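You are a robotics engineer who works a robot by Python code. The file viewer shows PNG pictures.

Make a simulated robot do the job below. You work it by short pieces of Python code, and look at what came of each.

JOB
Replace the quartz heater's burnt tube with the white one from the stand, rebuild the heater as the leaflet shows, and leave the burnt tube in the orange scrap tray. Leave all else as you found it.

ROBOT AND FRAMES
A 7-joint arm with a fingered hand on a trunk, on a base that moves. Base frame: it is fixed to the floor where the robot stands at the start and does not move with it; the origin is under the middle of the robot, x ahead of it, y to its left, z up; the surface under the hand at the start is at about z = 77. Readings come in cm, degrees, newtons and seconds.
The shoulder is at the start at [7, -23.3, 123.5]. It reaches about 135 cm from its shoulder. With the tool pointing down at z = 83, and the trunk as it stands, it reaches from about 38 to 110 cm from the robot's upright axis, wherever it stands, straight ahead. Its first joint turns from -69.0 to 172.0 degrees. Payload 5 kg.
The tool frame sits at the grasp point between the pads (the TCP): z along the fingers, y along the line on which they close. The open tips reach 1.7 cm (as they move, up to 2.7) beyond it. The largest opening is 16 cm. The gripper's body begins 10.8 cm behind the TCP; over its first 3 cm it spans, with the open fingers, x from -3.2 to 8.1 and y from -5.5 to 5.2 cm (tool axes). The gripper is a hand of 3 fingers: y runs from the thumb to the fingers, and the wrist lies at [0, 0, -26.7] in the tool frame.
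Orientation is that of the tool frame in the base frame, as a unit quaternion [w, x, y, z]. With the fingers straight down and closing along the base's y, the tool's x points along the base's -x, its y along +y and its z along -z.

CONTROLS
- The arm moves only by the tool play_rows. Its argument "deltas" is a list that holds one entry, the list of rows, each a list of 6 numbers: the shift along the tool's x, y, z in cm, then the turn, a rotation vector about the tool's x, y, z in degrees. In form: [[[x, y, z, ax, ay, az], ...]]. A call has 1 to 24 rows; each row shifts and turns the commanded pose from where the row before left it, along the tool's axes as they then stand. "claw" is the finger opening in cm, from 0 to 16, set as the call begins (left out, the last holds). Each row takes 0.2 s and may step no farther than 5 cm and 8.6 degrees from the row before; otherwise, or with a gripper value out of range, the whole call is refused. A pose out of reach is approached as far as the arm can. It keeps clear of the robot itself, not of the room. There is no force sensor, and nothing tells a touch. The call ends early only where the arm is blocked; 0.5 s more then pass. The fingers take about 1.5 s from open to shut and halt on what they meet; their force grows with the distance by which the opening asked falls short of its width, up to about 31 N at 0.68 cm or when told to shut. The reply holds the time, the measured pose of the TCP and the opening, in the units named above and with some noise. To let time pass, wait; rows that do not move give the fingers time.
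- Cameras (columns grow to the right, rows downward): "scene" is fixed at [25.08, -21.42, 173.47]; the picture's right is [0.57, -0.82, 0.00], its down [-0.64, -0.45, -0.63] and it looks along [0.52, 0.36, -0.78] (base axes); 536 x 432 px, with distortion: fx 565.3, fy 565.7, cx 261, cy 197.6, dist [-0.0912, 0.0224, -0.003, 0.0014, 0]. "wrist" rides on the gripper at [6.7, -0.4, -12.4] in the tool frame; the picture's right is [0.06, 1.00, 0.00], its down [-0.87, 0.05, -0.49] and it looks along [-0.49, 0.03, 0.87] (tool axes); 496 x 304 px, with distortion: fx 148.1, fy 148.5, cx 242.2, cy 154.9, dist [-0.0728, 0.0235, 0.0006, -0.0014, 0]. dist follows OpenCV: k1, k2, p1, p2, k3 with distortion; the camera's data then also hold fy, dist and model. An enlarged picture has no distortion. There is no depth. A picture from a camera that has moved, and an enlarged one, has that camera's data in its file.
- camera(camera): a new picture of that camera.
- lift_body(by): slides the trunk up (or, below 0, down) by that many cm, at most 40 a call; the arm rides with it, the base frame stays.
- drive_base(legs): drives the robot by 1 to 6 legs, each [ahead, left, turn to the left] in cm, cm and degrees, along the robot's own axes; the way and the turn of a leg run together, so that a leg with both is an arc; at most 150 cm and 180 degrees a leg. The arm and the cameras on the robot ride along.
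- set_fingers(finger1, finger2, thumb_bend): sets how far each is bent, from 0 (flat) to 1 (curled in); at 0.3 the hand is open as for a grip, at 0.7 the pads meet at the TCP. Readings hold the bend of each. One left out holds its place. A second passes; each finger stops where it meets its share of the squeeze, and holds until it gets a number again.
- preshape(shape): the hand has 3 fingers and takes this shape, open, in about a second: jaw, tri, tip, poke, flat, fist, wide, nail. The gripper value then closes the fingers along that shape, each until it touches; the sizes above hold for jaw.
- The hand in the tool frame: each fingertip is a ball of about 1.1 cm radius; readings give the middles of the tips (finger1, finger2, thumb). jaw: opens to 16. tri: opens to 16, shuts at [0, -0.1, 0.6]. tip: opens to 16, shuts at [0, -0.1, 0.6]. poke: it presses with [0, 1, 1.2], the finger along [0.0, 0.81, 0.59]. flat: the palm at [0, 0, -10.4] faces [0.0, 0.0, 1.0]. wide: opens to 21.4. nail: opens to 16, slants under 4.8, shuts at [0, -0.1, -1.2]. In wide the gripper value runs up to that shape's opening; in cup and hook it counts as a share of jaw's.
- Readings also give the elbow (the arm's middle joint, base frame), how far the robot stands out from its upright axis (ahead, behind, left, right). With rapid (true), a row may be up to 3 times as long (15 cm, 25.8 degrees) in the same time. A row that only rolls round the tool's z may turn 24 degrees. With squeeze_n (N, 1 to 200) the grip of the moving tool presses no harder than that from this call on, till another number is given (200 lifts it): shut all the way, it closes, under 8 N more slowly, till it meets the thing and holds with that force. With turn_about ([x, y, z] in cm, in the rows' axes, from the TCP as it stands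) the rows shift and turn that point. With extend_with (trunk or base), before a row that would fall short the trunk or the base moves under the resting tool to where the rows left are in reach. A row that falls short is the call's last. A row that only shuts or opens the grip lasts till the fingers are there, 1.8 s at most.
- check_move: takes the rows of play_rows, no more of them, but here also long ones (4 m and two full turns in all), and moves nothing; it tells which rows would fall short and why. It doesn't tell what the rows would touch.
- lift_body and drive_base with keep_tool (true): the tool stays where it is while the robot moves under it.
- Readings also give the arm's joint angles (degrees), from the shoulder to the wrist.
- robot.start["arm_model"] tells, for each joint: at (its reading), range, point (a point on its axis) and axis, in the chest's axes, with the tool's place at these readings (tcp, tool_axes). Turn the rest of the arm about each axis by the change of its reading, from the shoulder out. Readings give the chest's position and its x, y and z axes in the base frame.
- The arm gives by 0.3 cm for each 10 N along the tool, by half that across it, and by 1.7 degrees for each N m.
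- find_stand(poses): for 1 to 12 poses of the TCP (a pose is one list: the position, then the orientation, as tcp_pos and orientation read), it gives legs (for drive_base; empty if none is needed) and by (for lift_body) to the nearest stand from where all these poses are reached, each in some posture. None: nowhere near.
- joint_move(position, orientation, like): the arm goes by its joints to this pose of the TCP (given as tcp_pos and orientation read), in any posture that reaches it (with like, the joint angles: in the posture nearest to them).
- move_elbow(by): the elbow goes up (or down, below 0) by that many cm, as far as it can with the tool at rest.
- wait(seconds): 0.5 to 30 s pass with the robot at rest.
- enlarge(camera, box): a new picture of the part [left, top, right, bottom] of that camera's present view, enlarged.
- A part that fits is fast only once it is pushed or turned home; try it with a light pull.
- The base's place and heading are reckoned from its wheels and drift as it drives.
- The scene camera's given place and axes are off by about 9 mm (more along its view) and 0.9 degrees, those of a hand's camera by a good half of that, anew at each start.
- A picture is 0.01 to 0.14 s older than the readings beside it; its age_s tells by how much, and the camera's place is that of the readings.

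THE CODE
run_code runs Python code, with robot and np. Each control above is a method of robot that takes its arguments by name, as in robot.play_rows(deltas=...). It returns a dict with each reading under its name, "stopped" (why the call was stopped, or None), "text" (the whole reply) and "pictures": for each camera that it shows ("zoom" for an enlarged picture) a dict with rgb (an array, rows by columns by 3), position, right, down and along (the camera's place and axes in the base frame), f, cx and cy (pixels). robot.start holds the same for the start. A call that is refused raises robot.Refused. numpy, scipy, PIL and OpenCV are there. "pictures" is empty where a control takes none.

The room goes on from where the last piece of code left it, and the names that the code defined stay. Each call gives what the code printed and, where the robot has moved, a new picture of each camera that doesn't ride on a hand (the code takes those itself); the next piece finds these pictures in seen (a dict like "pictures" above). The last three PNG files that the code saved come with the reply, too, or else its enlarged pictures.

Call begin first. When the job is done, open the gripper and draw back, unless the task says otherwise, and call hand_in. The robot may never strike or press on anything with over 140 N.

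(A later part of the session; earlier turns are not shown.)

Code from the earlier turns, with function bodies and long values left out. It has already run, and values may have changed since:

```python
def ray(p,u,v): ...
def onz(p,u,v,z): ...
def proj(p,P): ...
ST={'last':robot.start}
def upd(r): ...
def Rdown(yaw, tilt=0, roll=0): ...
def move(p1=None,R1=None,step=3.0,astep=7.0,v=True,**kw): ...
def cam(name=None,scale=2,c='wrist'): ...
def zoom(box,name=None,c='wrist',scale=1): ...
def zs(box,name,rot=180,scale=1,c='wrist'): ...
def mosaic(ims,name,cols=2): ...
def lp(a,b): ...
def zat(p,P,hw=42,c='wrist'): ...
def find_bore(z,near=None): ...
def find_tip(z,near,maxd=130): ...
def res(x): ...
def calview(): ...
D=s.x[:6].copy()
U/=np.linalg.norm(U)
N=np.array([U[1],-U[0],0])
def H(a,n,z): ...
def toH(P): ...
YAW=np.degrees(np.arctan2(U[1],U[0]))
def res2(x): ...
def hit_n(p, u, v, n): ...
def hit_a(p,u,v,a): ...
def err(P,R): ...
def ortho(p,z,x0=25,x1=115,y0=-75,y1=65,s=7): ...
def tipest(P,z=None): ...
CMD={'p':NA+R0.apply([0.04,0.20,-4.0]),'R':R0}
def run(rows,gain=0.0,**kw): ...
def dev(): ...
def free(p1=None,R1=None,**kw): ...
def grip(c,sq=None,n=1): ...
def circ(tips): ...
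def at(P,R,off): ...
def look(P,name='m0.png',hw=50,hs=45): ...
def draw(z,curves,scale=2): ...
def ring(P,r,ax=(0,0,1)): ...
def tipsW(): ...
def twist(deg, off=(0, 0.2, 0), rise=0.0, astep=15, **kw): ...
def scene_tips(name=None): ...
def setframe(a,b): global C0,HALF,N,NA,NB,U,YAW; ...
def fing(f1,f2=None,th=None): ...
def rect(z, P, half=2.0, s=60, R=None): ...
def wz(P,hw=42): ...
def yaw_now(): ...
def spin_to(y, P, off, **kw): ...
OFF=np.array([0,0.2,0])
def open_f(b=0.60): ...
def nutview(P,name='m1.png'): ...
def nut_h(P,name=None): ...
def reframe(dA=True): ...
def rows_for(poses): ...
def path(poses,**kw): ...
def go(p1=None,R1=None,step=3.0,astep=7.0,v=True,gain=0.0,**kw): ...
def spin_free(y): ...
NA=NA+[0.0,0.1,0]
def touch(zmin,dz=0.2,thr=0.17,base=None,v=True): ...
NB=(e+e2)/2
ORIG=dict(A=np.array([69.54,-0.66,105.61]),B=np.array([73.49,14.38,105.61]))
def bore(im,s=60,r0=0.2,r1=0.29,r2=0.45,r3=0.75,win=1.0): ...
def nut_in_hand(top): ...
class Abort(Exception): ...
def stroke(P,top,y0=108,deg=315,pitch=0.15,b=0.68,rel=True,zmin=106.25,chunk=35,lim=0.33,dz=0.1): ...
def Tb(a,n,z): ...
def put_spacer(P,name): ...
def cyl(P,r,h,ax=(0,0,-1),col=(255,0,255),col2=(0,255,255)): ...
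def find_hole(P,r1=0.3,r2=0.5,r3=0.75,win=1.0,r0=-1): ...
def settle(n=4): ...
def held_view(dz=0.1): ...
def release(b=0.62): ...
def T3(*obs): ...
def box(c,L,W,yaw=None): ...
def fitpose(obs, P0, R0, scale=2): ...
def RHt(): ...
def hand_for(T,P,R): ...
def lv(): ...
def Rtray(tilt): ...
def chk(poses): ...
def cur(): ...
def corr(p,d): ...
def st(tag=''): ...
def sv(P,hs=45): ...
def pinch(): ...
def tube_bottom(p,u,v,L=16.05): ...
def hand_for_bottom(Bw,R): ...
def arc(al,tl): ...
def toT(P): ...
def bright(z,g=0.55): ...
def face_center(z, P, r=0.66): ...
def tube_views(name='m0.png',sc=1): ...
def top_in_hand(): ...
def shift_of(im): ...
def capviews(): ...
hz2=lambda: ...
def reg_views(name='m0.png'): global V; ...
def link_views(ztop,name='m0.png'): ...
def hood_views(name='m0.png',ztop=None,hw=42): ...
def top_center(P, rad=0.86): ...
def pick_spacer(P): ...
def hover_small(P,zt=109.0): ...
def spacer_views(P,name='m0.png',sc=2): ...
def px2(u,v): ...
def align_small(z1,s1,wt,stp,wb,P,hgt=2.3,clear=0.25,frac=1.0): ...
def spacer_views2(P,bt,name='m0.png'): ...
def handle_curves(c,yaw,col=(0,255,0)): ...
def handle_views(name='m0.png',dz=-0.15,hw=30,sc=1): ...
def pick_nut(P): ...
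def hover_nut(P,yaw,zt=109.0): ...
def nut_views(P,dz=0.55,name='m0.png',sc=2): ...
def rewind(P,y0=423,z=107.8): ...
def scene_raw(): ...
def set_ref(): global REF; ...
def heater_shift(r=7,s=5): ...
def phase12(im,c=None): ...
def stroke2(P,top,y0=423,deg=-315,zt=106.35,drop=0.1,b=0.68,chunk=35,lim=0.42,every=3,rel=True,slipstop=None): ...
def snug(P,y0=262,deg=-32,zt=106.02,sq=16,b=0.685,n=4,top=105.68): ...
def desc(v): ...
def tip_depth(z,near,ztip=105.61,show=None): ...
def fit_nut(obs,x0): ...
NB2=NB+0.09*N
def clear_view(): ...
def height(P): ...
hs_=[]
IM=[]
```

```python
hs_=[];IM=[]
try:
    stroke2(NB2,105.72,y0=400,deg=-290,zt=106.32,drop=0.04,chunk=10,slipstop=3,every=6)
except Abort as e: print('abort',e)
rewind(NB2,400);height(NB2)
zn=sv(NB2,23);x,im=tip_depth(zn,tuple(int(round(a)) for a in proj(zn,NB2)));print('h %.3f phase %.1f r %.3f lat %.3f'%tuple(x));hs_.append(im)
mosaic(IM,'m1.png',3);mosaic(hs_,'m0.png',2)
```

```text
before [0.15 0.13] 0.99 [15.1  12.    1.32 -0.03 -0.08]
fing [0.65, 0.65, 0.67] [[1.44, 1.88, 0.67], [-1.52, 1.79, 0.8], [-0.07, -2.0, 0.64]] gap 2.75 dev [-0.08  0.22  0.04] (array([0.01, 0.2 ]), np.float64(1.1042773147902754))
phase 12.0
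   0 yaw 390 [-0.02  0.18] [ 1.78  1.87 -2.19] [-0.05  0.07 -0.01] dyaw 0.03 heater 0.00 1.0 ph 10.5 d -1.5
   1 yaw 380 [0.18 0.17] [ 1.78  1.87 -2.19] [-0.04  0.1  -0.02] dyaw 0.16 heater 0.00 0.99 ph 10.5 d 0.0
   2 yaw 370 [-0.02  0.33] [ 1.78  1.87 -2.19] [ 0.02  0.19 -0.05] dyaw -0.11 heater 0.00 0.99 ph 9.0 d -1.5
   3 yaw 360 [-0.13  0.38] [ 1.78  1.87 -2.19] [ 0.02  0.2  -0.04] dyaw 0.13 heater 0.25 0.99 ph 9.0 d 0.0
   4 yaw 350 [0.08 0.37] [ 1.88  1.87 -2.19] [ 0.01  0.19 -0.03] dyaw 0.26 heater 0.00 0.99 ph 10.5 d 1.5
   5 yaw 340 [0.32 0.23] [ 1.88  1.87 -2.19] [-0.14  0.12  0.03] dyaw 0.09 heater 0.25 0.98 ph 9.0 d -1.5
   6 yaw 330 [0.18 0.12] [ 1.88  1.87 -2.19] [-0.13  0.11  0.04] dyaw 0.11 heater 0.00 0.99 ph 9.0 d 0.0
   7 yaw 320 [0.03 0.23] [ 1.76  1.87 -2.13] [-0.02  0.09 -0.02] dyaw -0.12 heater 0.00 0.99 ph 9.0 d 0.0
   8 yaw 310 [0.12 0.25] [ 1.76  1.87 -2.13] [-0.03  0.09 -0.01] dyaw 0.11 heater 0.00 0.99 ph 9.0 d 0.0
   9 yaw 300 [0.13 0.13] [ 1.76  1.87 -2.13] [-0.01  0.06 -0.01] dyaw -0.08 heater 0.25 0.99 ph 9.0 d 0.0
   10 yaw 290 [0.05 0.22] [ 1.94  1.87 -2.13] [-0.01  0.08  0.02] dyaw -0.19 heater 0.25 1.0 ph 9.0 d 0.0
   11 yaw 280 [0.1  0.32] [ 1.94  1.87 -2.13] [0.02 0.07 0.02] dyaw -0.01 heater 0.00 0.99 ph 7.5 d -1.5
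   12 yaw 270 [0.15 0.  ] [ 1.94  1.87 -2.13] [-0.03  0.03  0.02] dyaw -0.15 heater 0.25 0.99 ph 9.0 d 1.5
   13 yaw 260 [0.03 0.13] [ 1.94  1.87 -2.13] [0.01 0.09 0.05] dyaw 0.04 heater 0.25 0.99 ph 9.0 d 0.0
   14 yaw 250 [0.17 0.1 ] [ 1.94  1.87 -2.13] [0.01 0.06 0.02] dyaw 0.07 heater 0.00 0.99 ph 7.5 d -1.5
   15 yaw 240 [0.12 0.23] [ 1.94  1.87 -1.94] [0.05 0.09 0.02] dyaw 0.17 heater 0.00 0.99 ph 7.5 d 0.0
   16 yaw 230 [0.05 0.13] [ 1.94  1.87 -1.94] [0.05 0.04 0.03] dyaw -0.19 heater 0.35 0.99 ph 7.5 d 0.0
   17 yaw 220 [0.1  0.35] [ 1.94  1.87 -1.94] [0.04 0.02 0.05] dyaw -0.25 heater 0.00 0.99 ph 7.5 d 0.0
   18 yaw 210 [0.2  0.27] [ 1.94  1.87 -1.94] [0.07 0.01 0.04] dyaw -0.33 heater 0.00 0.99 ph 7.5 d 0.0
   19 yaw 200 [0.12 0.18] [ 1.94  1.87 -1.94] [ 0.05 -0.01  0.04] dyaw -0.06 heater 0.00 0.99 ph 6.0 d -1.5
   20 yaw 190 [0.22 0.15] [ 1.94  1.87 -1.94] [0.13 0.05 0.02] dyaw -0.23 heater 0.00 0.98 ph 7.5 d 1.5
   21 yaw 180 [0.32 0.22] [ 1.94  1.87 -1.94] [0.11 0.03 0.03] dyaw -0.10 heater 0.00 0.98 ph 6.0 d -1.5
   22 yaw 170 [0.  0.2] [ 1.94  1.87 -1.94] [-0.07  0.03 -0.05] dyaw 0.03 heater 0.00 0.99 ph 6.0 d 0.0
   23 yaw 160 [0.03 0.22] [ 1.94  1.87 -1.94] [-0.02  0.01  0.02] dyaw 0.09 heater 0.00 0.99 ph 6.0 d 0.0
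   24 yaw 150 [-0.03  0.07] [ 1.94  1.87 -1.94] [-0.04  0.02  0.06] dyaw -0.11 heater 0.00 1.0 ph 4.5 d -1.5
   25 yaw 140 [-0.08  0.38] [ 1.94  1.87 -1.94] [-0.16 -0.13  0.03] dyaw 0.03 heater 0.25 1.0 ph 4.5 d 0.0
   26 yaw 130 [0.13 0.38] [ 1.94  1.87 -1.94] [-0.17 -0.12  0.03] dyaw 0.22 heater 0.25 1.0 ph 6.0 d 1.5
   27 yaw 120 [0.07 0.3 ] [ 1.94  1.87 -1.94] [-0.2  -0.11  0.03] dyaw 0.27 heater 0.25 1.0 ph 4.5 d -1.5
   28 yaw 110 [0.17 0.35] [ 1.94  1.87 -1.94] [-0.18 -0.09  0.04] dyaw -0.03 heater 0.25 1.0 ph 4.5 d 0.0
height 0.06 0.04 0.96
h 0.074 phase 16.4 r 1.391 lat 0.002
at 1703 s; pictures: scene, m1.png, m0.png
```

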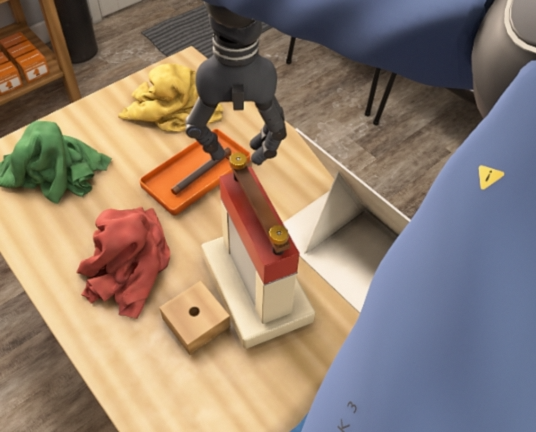

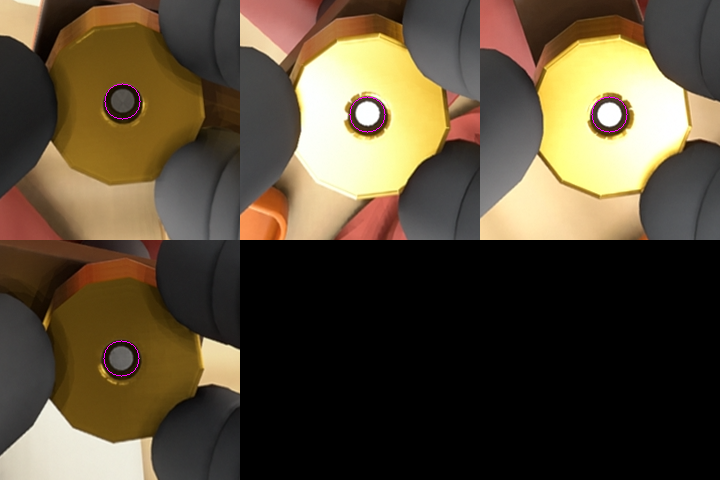

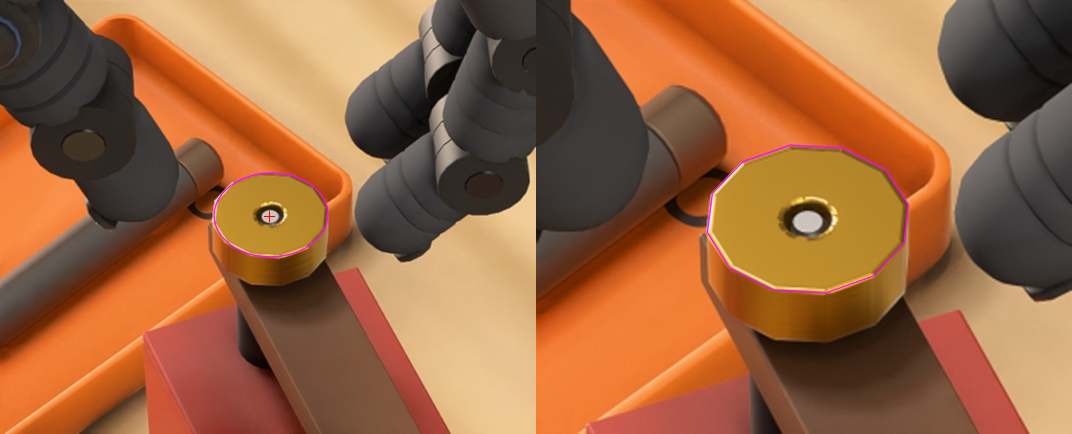

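```python
hs_=[];IM=[]
try:
    stroke2(NB2,105.66,y0=400,deg=-290,zt=106.28,drop=0.02,chunk=10,slipstop=3,every=6)
except Abort as e: print('abort',e)
rewind(NB2,400);height(NB2)
zn=sv(NB2,23);x,im=tip_depth(zn,tuple(int(round(a)) for a in proj(zn,NB2)));print('h %.3f phase %.1f r %.3f lat %.3f'%tuple(x));hs_.append(im)
mosaic(IM,'m1.png',3);mosaic(hs_,'m0.png',2)
```

```text
before [0.12 0.2 ] 0.93 [14.91 22.5   1.38 -0.03 -0.08]
fing [0.65, 0.65, 0.67] [[1.48, 1.93, 0.67], [-1.55, 1.88, 0.66], [0.0, -2.13, 0.59]] gap 2.78 dev [-0.09  0.16  0.1 ] (array([-0.01,  0.17]), np.float64(1.2020971001227307))
phase 24.0
   0 yaw 390 [0.02 0.28] [ 1.93  1.95 -2.13] [-0.08  0.14  0.1 ] dyaw 0.01 heater 0.00 0.99 ph 18.0 d -6.0
   1 yaw 380 [-0.02  0.25] [ 1.85  1.73 -2.13] [-0.09  0.1   0.08] dyaw 0.27 heater 0.00 0.99 ph 19.5 d 1.5
   2 yaw 370 [0.1  0.27] [ 1.85  1.73 -2.13] [-0.06  0.07  0.16] dyaw 0.32 heater 0.00 0.99 ph 15.0 d -4.5
   3 yaw 360 [0.13 0.3 ] [ 1.94  1.73 -2.13] [-0.1   0.09  0.15] dyaw 0.33 heater 0.00 0.99 ph 10.5 d -4.5
   4 yaw 350 [0.28 0.15] [ 1.79  1.74 -2.13] [-0.1   0.1   0.15] dyaw 0.47 heater 0.25 0.98 ph 7.5 d -3.0
   5 yaw 340 [0.15 0.32] [ 1.79  1.74 -2.13] [-0.12  0.23 -0.02] dyaw 0.41 heater 0.25 0.98 ph 6.0 d -1.5
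   6 yaw 330 [0.17 0.3 ] [ 1.79  1.76 -2.13] [-0.05  0.23 -0.02] dyaw 0.19 heater 0.00 0.99 ph 4.5 d -1.5
   7 yaw 320 [0.17 0.23] [ 1.79  1.76 -2.13] [-0.02  0.22 -0.  ] dyaw 0.37 heater 0.00 0.99 ph 3.0 d -1.5
   8 yaw 310 [0.2  0.15] [ 1.79  1.76 -2.13] [-0.11  0.19 -0.02] dyaw 0.55 heater 0.25 0.99 ph 1.5 d -1.5
   9 yaw 300 [0.15 0.05] [ 1.7   1.94 -2.13] [-0.04  0.14  0.1 ] dyaw 0.15 heater 0.25 0.99 ph 22.5 d -9.0
   10 yaw 290 [0.07 0.18] [ 1.65  1.94 -2.13] [-0.05 -0.03 -0.05] dyaw 0.35 heater 0.25 0.99 ph 13.5 d -9.0
   11 yaw 280 [0.08 0.25] [ 1.71  1.94 -2.13] [ 0.01  0.07 -0.04] dyaw 0.22 heater 0.35 0.99 ph 7.5 d -6.0
abort slip
height 0.06 0.0 0.97
h 0.053 phase 4.2 r 1.396 lat 0.005
at 1721 s; pictures: scene, m1.png, m0.png
```

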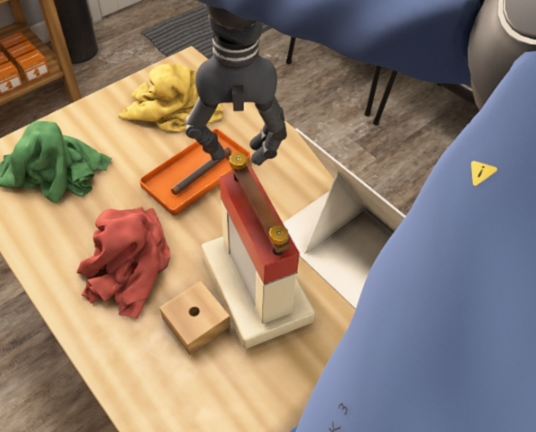

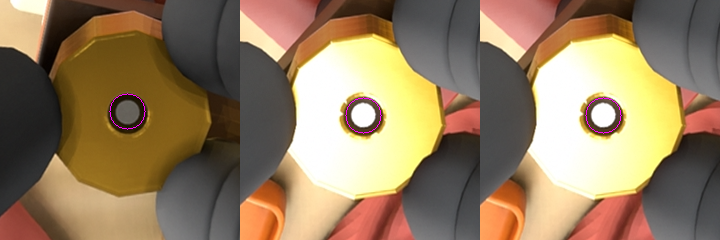

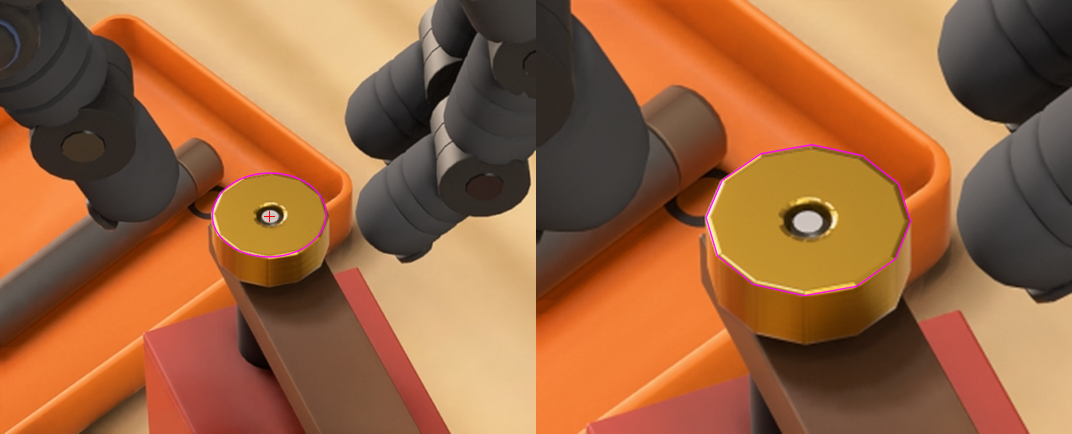

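```python
go([CMD['p'][0],CMD['p'][1],110],step=1.5,v=False)
spin_free(340)
free(at([NA[0],NA[1],110],Rdown(340),OFF),Rdown(340),step=2,v=False)
free(at([NA[0],NA[1],107.5],Rdown(340),OFF),Rdown(340),step=1)
clear_view();set_ref()
IM=[];hs_=[]
try: snug(NA+0.03*N,y0=340,deg=-56,sq=10,b=0.68,n=7,zt=106.28,top=105.66)
except Abort as e: print('abort',e)
go([CMD['p'][0],CMD['p'][1],111],step=1.0,v=False)
spin_free(YAW+180)
free(H(0,0,118),Rdown(YAW+180),step=2);clear_view()
zn=sv(NA,25);x,im=tip_depth(zn,tuple(int(round(a)) for a in proj(zn,NA)));print('h %.3f phase %.1f r %.3f lat %.3f'%tuple(x));hs_.append(im)
mosaic(IM,'m1.png',3);mosaic(hs_,'m0.png',1)
```

```text
t=1726 tcp [ 66.37   3.57 107.51] dev [-0.   -0.06  0.01] [ 0.02 -0.12 -0.14] gap 4.95 J7 -67.6 
before [0.03 0.2 ] 0.83 10.5 [-0.    0.1   0.12]
fing [0.65, 0.65, 0.67] [[1.44, 1.92, 0.82], [-1.54, 2.03, 0.79], [0.06, -2.14, 0.56]] gap 2.76 dev [-0.01  0.04  0.13] (array([-0.12,  0.18]), np.float64(1.2310484791994796))
phase 10.5
   0 yaw 332 [0.07 0.2 ] [ 1.78  1.9  -1.98] [0.63 0.86 0.54] [-0.03  0.07  0.08] dyaw 0.26 heater 0.00 1.0 ph 3.0 d -7.5
   1 yaw 324 [-0.02  0.15] [ 1.69  1.9  -2.11] [0.72 0.86 0.62] [ 0.09 -0.05 -0.01] dyaw 0.28 heater 0.00 1.0 ph 24.0 d -9.0
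   2 yaw 316 [-0.2   0.13] [ 1.6   1.9  -2.11] [0.75 0.86 0.62] [ 0.19 -0.01  0.01] dyaw 0.23 heater 0.00 1.0 ph 16.5 d -7.5
   3 yaw 308 [-0.18  0.15] [ 1.49  1.94 -2.11] [0.73 0.92 0.62] [ 0.09 -0.12  0.08] dyaw 0.23 heater 0.00 0.99 ph 9.0 d -7.5
   4 yaw 300 [-0.08  0.22] [ 1.66  1.94 -2.11] [0.66 0.92 0.62] [ 0.12 -0.04  0.02] dyaw 0.03 heater 0.00 0.99 ph 3.0 d -6.0
   5 yaw 292 [-0.2   0.18] [ 1.6   1.94 -2.11] [0.69 0.92 0.62] [ 0.08 -0.09 -0.07] dyaw 0.20 heater 0.00 0.99 ph 25.5 d -7.5
   6 yaw 284 [-0.18  0.2 ] [ 1.6   1.94 -2.06] [0.69 0.92 0.54] [ 0.06 -0.13  0.1 ] dyaw 0.41 heater 0.00 1.0 ph 15.0 d -10.5
nut turned 0.5
 t=1740 tcp [ 70.28  10.   118.  ] dev [-0.07 -0.08 -0.  ] [ 0.03  0.01 -0.01] gap 4.97 J7 27.5 
h 0.033 phase 28.4 r 1.396 lat -0.002
at 1741 s; pictures: scene, m1.png, m0.png
```

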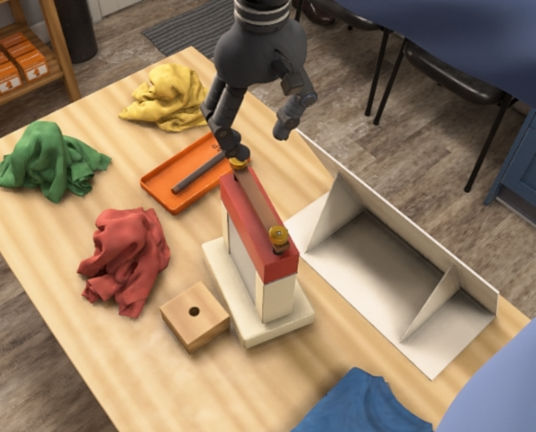

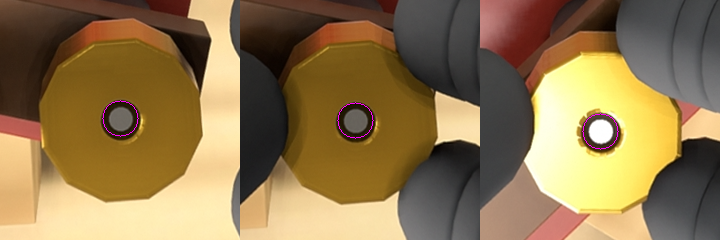

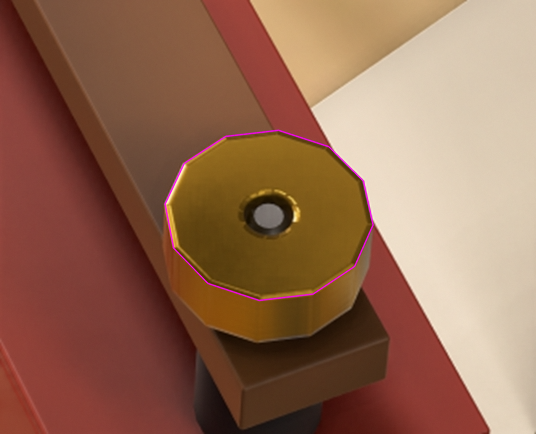

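```python
free(at([NB2[0],NB2[1],111],Rdown(YAW+180),OFF),step=2,v=False)
spin_free(340)
free(at([NB2[0],NB2[1],107.5],Rdown(340),OFF),Rdown(340),step=1)
clear_view();set_ref()
IM=[];hs_=[]
try:
    snug(NB2+0.02*N,y0=340,deg=-80,sq=11,b=0.68,n=10,zt=106.28,top=105.66)
except Abort as e: print('abort',e)
rewind(NB2,400);clear_view()
zn=sv(NB2,23);x,im=tip_depth(zn,tuple(int(round(a)) for a in proj(zn,NB2)));print('h %.3f phase %.1f r %.3f lat %.3f'%tuple(x));hs_.append(im)
mosaic(IM,'m1.png',3);mosaic(hs_,'m0.png',1)
```

```text
t=1745 tcp [ 74.53  16.81 107.55] dev [-0.03 -0.06  0.04] [-0.17  0.04 -0.01] gap 4.97 J7 -61.7 
before [0.05 0.18] 0.8 4.5 [-0.06  0.02  0.03]
fing [0.66, 0.65, 0.67] [[1.43, 1.85, 0.64], [-1.48, 1.93, 0.84], [-0.02, -2.11, 0.59]] gap 2.71 dev [0.06 0.21 0.08] (array([-0.07,  0.15]), np.float64(1.1653785328807889))
phase 6.0
   0 yaw 332 [0.02 0.37] [ 1.75  1.95 -2.1 ] [0.74 0.74 0.63] [0.07 0.18 0.04] dyaw 0.14 heater 0.00 1.0 ph 28.5 d -7.5
   1 yaw 324 [-0.23  0.33] [ 1.58  2.04 -2.1 ] [0.59 0.73 0.63] [ 0.2   0.06 -0.07] dyaw 0.16 heater 0.25 0.99 ph 19.5 d -9.0
   2 yaw 316 [-0.33  0.25] [ 1.52  2.08 -2.1 ] [0.58 0.74 0.63] [0.15 0.08 0.06] dyaw 0.62 heater 0.25 0.99 ph 15.0 d -4.5
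   3 yaw 308 [-0.27  0.18] [ 1.52  2.08 -2.1 ] [0.58 0.74 0.63] [ 0.11 -0.1   0.04] dyaw 0.20 heater 0.25 0.99 ph 12.0 d -3.0
   4 yaw 300 [-0.2   0.43] [ 1.52  2.08 -2.1 ] [0.58 0.74 0.63] [ 0.19  0.01 -0.01] dyaw 0.20 heater 0.25 0.99 ph 10.5 d -1.5
   5 yaw 292 [-0.25  0.27] [ 1.44  2.22 -2.  ] [0.58 0.79 0.45] [ 0.07 -0.14 -0.06] dyaw 0.06 heater 0.25 0.99 ph 3.0 d -7.5
   6 yaw 284 [-0.12  0.25] [ 1.55  2.16 -2.  ] [0.55 0.81 0.45] [ 0.07 -0.08 -0.07] dyaw 0.43 heater 0.25 0.99 ph 25.5 d -7.5
   7 yaw 276 [-0.25  0.38] [ 1.55  2.24 -1.95] [0.55 0.7  0.53] [ 0.07 -0.11 -0.06] dyaw 0.37 heater 0.25 0.99 ph 18.0 d -7.5
   8 yaw 268 [-0.33  0.27] [ 1.35  2.24 -1.95] [0.63 0.7  0.53] [ 0.08 -0.29 -0.  ] dyaw 0.59 heater 0.25 0.99 ph 9.0 d -9.0
   9 yaw 260 [-0.42  0.23] [ 1.26  2.25 -1.95] [0.51 0.76 0.53] [-0.09 -0.31  0.05] dyaw 0.55 heater 0.25 0.99 ph 1.5 d -7.5
nut turned 15.5
h 0.055 phase 19.0 r 1.391 lat 0.003
at 1764 s; pictures: scene, m1.png, m0.png
```

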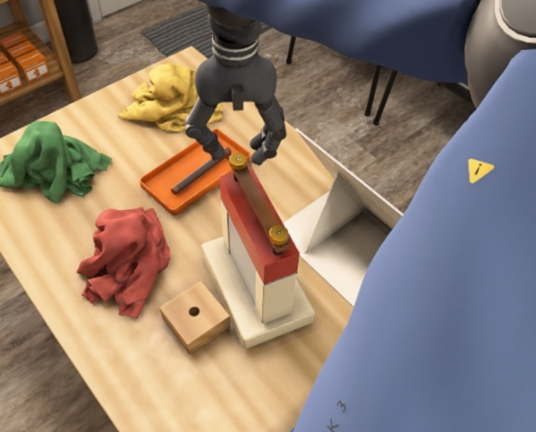

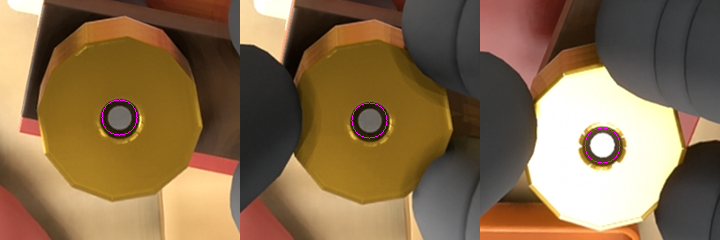

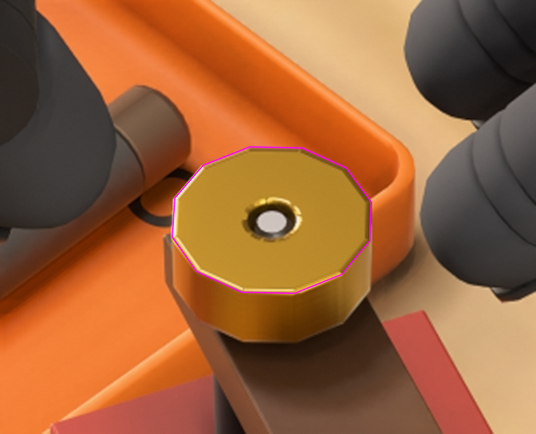

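```python
print(ORIG)
go([CMD['p'][0],CMD['p'][1],111],step=1.0,v=False)
spin_free(YAW+180)
setframe(NA+0.03*N,NB2+0.02*N);print(NA,NB,YAW)
R1=Rdown(YAW+180)
free(H(0,0,111),R1,step=2,claw=9,squeeze_n=25)
go(H(0,0,104),R1,step=1.5,v=False)
go(H(0,0,98.9),R1,step=0.8);clear_view()
cs=[(box(H(0,0,100.93),18.76,5.76),(0,255,0))]
mosaic([draw(wz(H(0,0,100),130),cs,1),draw(sv(H(0,0,92),130),cs,1)],'m0.png',2)
```

```text
{'A': array([ 69.54,  -0.66, 105.61]), 'B': array([ 73.49,  14.38, 105.61])}
frame [70.42 10.06  0.  ] 58.26312875506888 7.788653828508081
[ 66.33   3.44 105.61] [ 74.52  16.69 105.61] 58.26312875506888
 t=1768 tcp [ 70.28  10.14 111.15] dev [-0.13  0.07  0.12] [ 0.06 -0.07  0.35] gap 8.87 J7 30.3 
 t=1771 tcp [70.49 10.12 98.87] dev [ 0.06  0.06 -0.03] [ 0.06 -0.07 -0.06] gap 8.87 J7 33.8
at 1771 s; pictures: scene, m0.png
```

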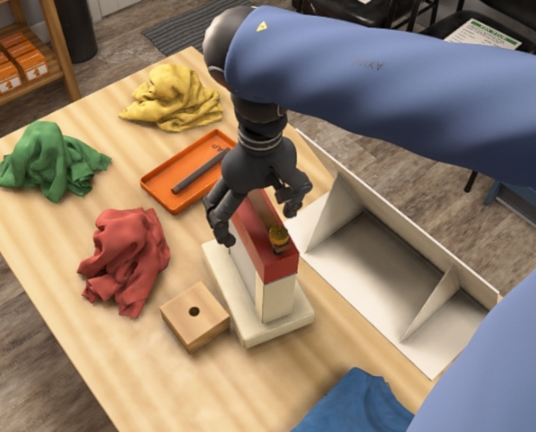

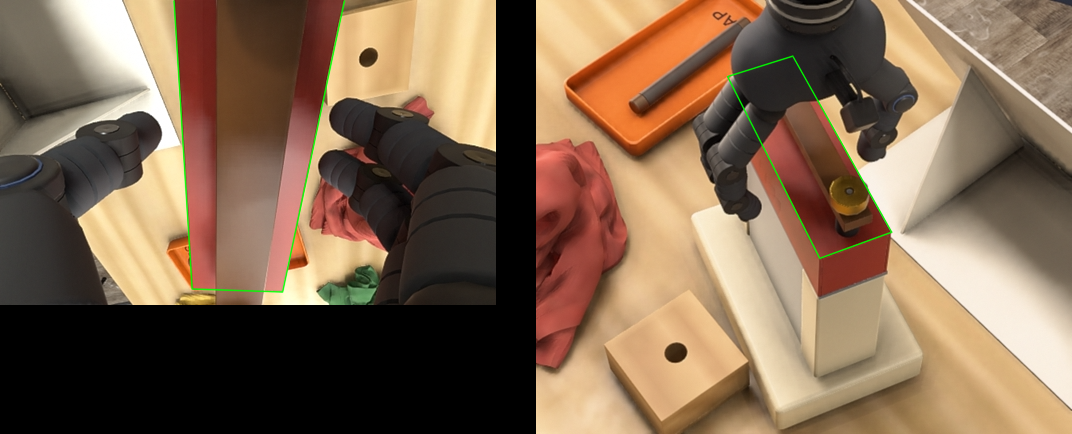

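```python
set_ref()
grip(6.6,25);grip(0,28);settle();print(heater_shift())
for k in range(4):
    go(CMD['p']+[0,0,0.2],step=0.1);print(ST['last']['fingertips'],heater_shift().tolist())
mosaic([draw(sv(H(0,0,88),130),cs,2)],'m0.png',1)
```

```text
grip 6.6 gap 6.53 tips [[1.49, 4.35, 0.67], [-1.5, 4.32, 0.55], [0.02, -4.52, 0.39]] dev [0.05 0.04 0.01]
grip 0 gap 5.33 tips [[1.47, 3.86, 0.62], [-1.56, 3.78, 0.58], [0.01, -3.67, 0.4]] dev [ 0.03  0.06 -0.04]
settled [[1.47, 3.86, 0.62], [-1.56, 3.78, 0.58], [0.01, -3.67, 0.4]] [0.56, 0.56, 0.57] [ 0.03  0.06 -0.04]
[[0.   0.   1.  ]
 [0.   0.   1.  ]
 [0.   0.   0.99]]
 t=1775 tcp [70.45 10.12 98.89] dev [ 0.02  0.06 -0.21] [ 0.06 -0.07 -0.06] gap 5.3 J7 33.8 
[[1.47, 3.86, 0.62], [-1.56, 3.78, 0.58], [0.01, -3.67, 0.4]] [[0.0, 0.0, 0.9991150498390198], [0.0, 0.0, 0.9979456663131714], [0.0, 0.0, 0.9914549589157104]]
 t=1776 tcp [70.45 10.12 98.91] dev [ 0.02  0.06 -0.39] [ 0.1   0.09 -0.06] gap 5.3 J7 33.9 
[[1.47, 3.86, 0.62], [-1.56, 3.78, 0.58], [0.01, -3.67, 0.4]] [[0.0, 0.0, 0.9992642998695374], [0.0, 0.0, 0.9976620078086853], [0.0, 0.0, 0.9920769333839417]]
 t=1776 tcp [70.52 10.05 98.77] dev [ 0.09 -0.01 -0.73] [ 0.1   0.09 -0.06] gap 5.29 J7 33.9 
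[[1.47, 3.86, 0.62], [-1.56, 3.78, 0.58], [0.01, -3.67, 0.4]] [[0.0, 0.0, 0.99898761510849], [0.0, 0.0, 0.9972450733184814], [0.0, 0.0, 0.9927911758422852]]
 t=1777 tcp [70.44 10.04 99.04] dev [ 0.01 -0.02 -0.66] [ 0.06 -0.07 -0.06] gap 5.23 J7 34.0 
[[1.47, 3.86, 0.62], [-1.56, 3.78, 0.58], [-0.01, -3.62, 0.42]] [[0.0, 0.0, 0.998992919921875], [0.0, 0.0, 0.9969257116317749], [0.0, 0.0, 0.990835964679718]]
at 1777 s; pictures: scene, m0.png
```

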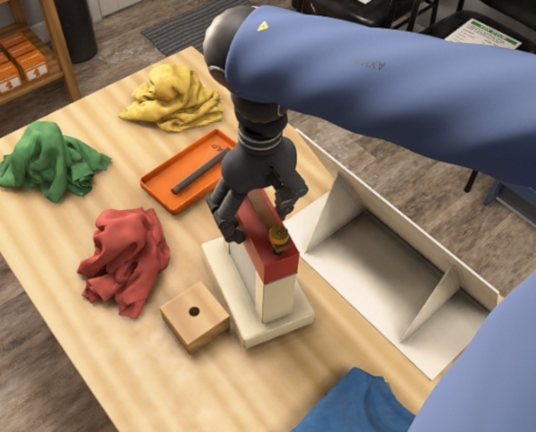

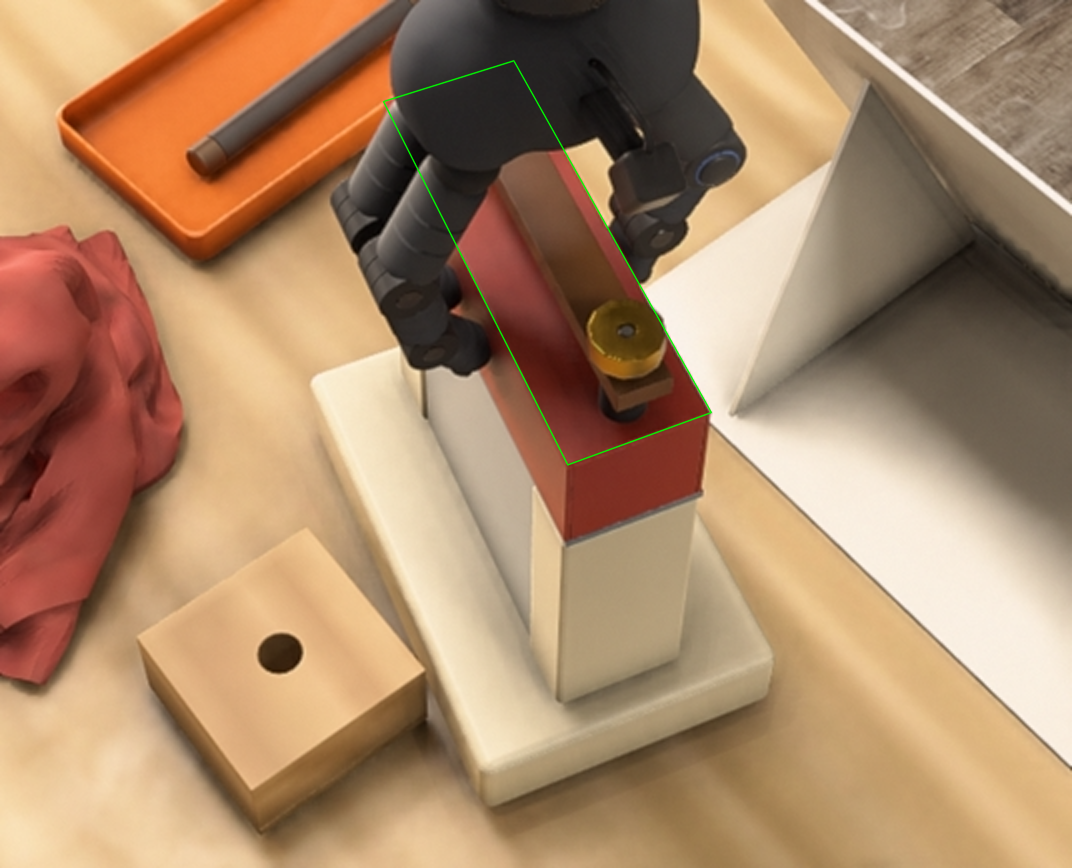

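```python
z_ref=sv(H(-11,0,78),45)
for k in range(3):
    go(CMD['p']+[0,0,0.2],step=0.1);print(ST['last']['fingertips'],heater_shift().round(2).tolist())
z_now=sv(H(-11,0,78),45)
mosaic([z_ref['rgb'],z_now['rgb']],'m0.png',2)
```

```text
t=1778 tcp [70.38 10.08 99.22] dev [-0.05  0.02 -0.68] [ 0.06 -0.07 -0.06] gap 5.25 J7 33.9 
[[1.47, 3.86, 0.62], [-1.49, 3.78, 0.66], [-0.06, -3.57, 0.42]] [[0.0, 0.0, 1.0], [0.0, 0.0, 1.0], [0.0, 0.0, 0.99]]
 t=1778 tcp [70.49 10.03 99.56] dev [ 0.06 -0.03 -0.54] [ 0.06 -0.07 -0.06] gap 5.26 J7 33.9 
[[1.47, 3.86, 0.62], [-1.49, 3.78, 0.66], [-0.06, -3.57, 0.42]] [[0.0, 0.0, 1.0], [0.0, 0.0, 1.0], [0.0, 0.0, 0.99]]
 t=1779 tcp [70.45 10.01 99.58] dev [ 0.02 -0.05 -0.72] [ 0.06 -0.07 -0.06] gap 5.25 J7 34.1 
[[1.47, 3.86, 0.62], [-1.49, 3.78, 0.66], [-0.06, -3.57, 0.42]] [[0.0, 0.0, 1.0], [0.0, 0.0, 1.0], [0.0, 0.0, 0.99]]
at 1779 s; pictures: scene, m0.png
```

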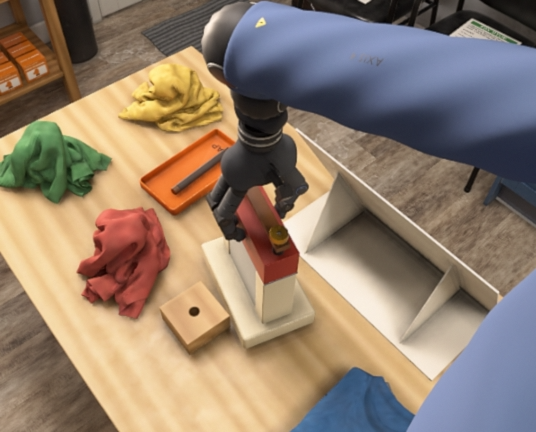

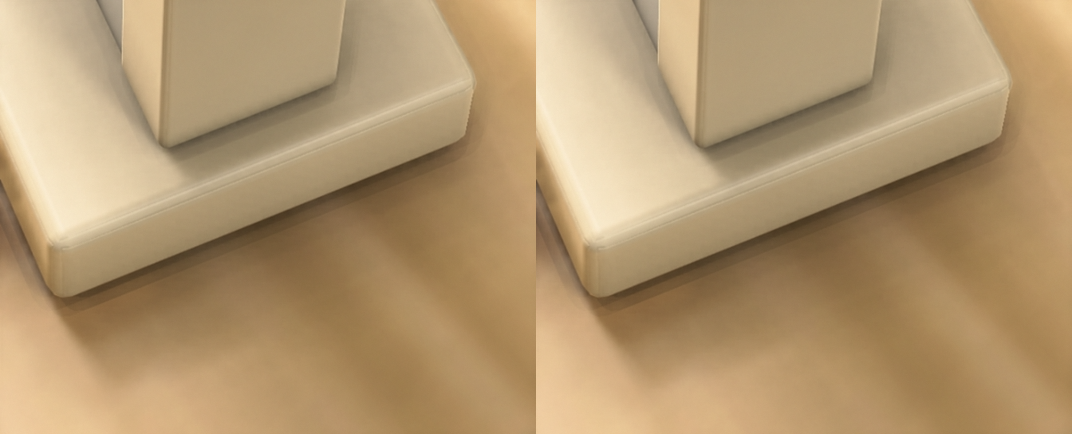

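```python
go(CMD['p']-[0,0,0.65],step=0.15)
grip(9,25)
go([CMD['p'][0],CMD['p'][1],111],step=1.5)
free(H(-22,0,113),R1,step=2);clear_view()
w=corr(cam(),D);s=sv(H(-4,0,86),130)
cs=[(box(H(0,0,100.93),18.76,5.76),(0,255,0)),(box(H(0,0,79.5),24,13),(0,0,255)),(box(H(0,0,79.5),18.7,5.7),(255,0,255))]
mosaic([draw(w,cs,2),draw(s,cs,2)],'m0.png',1)
```

```text
t=1780 tcp [70.43 10.02 99.55] dev [ 0.   -0.04 -0.1 ] [ 0.27 -0.21 -0.06] gap 5.26 J7 34.0 
grip 9 gap 8.96 tips [[1.54, 5.62, 0.75], [-1.51, 5.48, 0.7], [-0.01, -5.67, 0.58]] dev [ 0.1  -0.01  0.05]
 t=1784 tcp [ 70.45   9.94 110.96] dev [ 0.02 -0.11 -0.04] [ 0.11 -0.17 -0.06] gap 8.97 J7 30.6 
 t=1787 tcp [ 58.79  -8.53 113.03] dev [-0.05  0.11  0.03] [ 0.18 -0.09 -0.05] gap 8.97 J7 34.1 
at 1787 s; pictures: scene, m0.png
```

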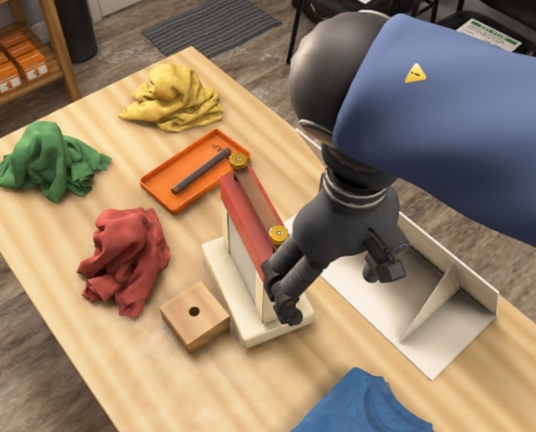

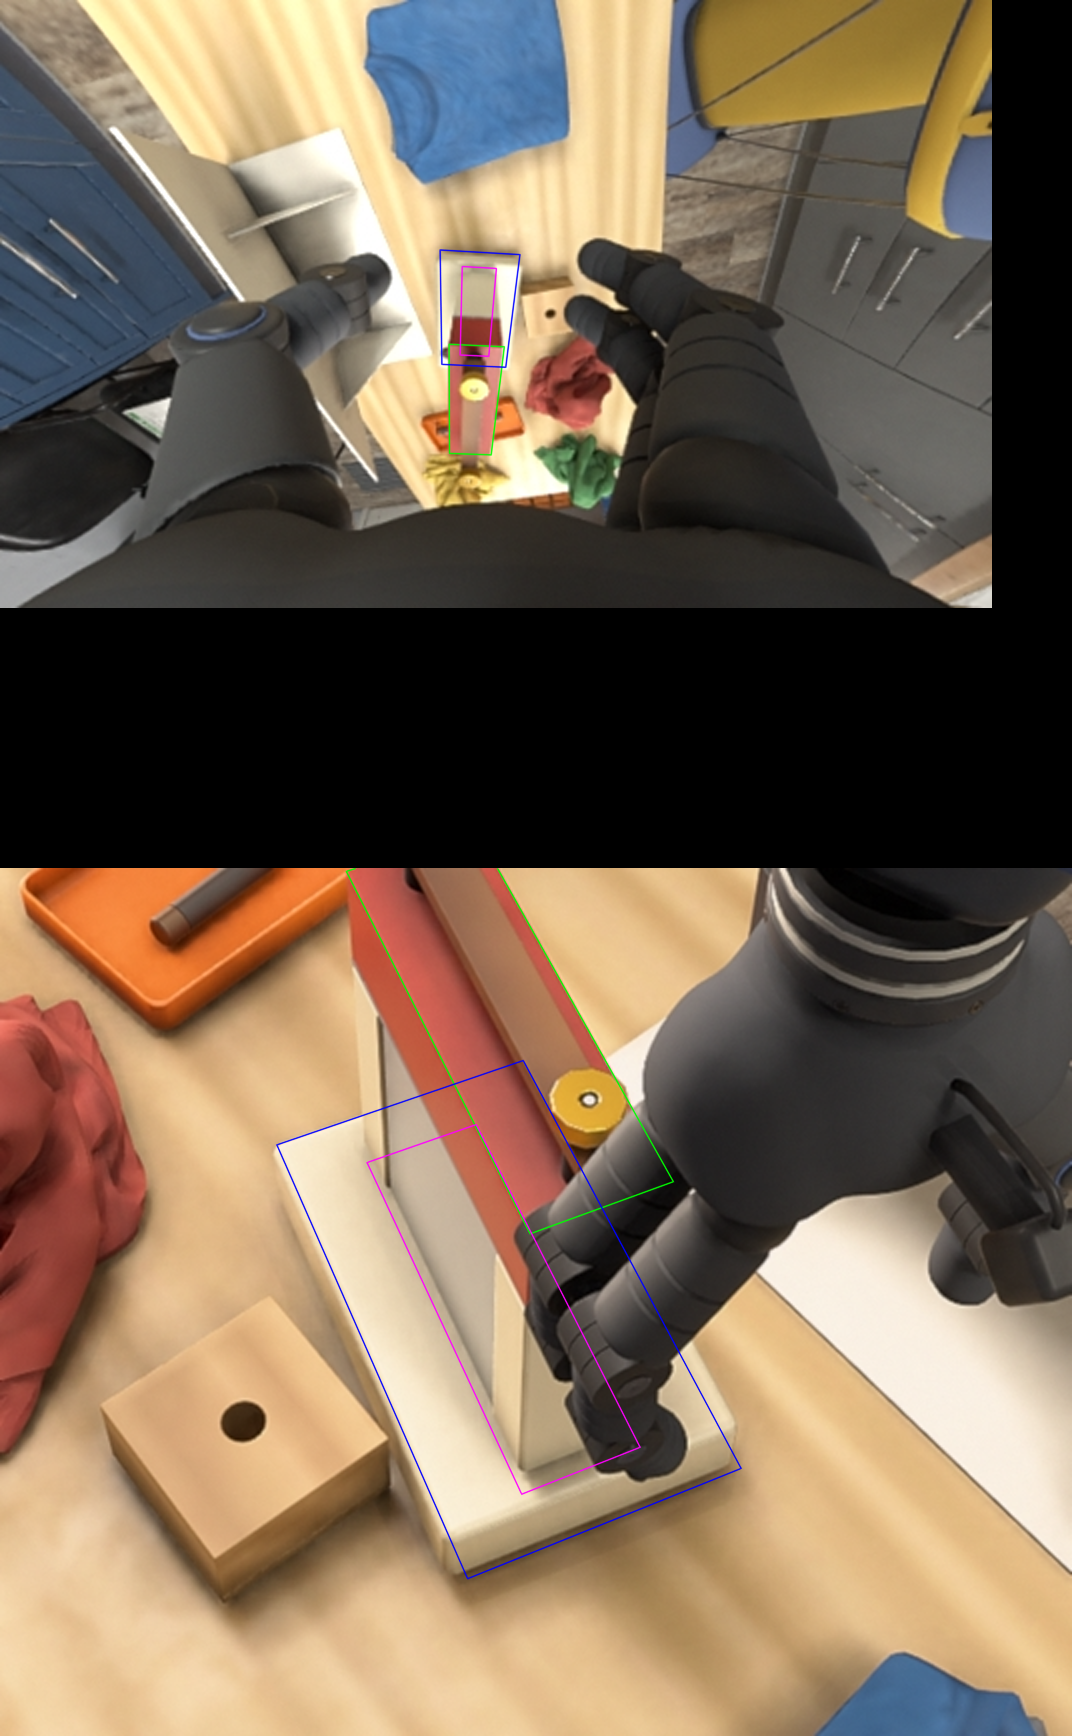

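```python
def on_n(z,u,v,n):
    o,d=ray(z,u,v);t=(n-toH(o)[1])/(d@N);return o+t*d
for nm,u,v in (('post corner bottom',523,1468),('post inner bottom',494,1410),('post inner top',497,1256),('post corner top',527,1325)):
    print(nm,toH(on_n(s,*px2(u,v-868),-2.86)))
zb=toH(on_n(s,*px2(523,1468-868),-2.86))[2]
for nm,u,v,zz in (('base top near-left',443,1538,zb),('base top far-left',274,1150,zb),('base top near-right',738,1423,zb),('base bottom near-left',455,1580,77),('stand corner bottom',390,1488,77),('stand corner2 bottom',227,1603,77),('shirt',900,1652,78)):
    print(nm,toH(onz(s,*px2(u,v-868),zz)))
c=onz(s,*px2(390,1488-868),77)
print('stand top',[ (zz,toH(onz(s,*px2(389,1441-868),zz))) for zz in (80,81,82)])
```

```text
post corner bottom [-9.47 -2.86 82.21]
post inner bottom [-6.32 -2.86 81.88]
post inner top [-6.43 -2.86 94.86]
post corner top [-9.38 -2.86 94.27]
base top near-left [-11.07  -7.19  82.21]
base top far-left [ 9.95 -7.15 82.21]
base top near-right [-11.16   6.53  82.21]
base bottom near-left [-10.87  -6.61  77.  ]
stand corner bottom [-5.73 -7.63 77.  ]
stand corner2 bottom [ -7.98 -16.07  77.  ]
shirt [-21.61   9.34  78.  ]
stand top [(80, array([-5.01, -7.3 , 80.  ])), (81, array([-5.49, -7.46, 81.  ])), (82, array([-5.97, -7.61, 82.  ]))]
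at 1787 s; pictures: none, as the robot has not moved
```

```python
Rp=Rdown(YAW+180,-45);print(Rp.apply([0,0,1])@U,Rp.apply([0,0,1]))
free(H(-20,0,110),Rp,step=2,astep=5,claw=9)
free(H(-16,0,96),Rp,step=2)
free(H(-13,0,88.5),Rp,step=1.2);clear_view()
w=corr(cam(),D);s=sv(H(-10,0,86),130)
cs=[(box(H(0,0,82),18.76,5.72),(255,0,255)),(np.array([H(-9.4,-2.86,82),H(-9.4,-2.86,95),H(-9.4,2.86,95),H(-9.4,2.86,82)]),(0,255,0))]
mosaic([draw(w,cs,2),draw(s,cs,2)],'m0.png',1);print(ST['last']['joint angles'],ST['last']['elbow'])
```

```text
0.7071067811865476 [ 0.37  0.6  -0.71]
 t=1790 tcp [ 59.94  -7.05 109.99] dev [ 0.03 -0.09 -0.01] [ 0.02  0.02 -0.2 ] gap 8.97 J7 28.9 
 t=1792 tcp [61.9  -3.6  95.97] dev [-0.09 -0.05 -0.03] [ 0.03  0.01 -0.11] gap 8.97 J7 18.2 
 t=1794 tcp [63.55 -0.9  88.58] dev [-0.03  0.09  0.07] [ 0.01  0.05 -0.13] gap 8.97 J7 12.0 
[101.3, 48.2, -118.5, 134.3, -26.1, -23.5, 12.0] [46.45, -62.74, 128.83]
at 1794 s; pictures: scene, m0.png
```

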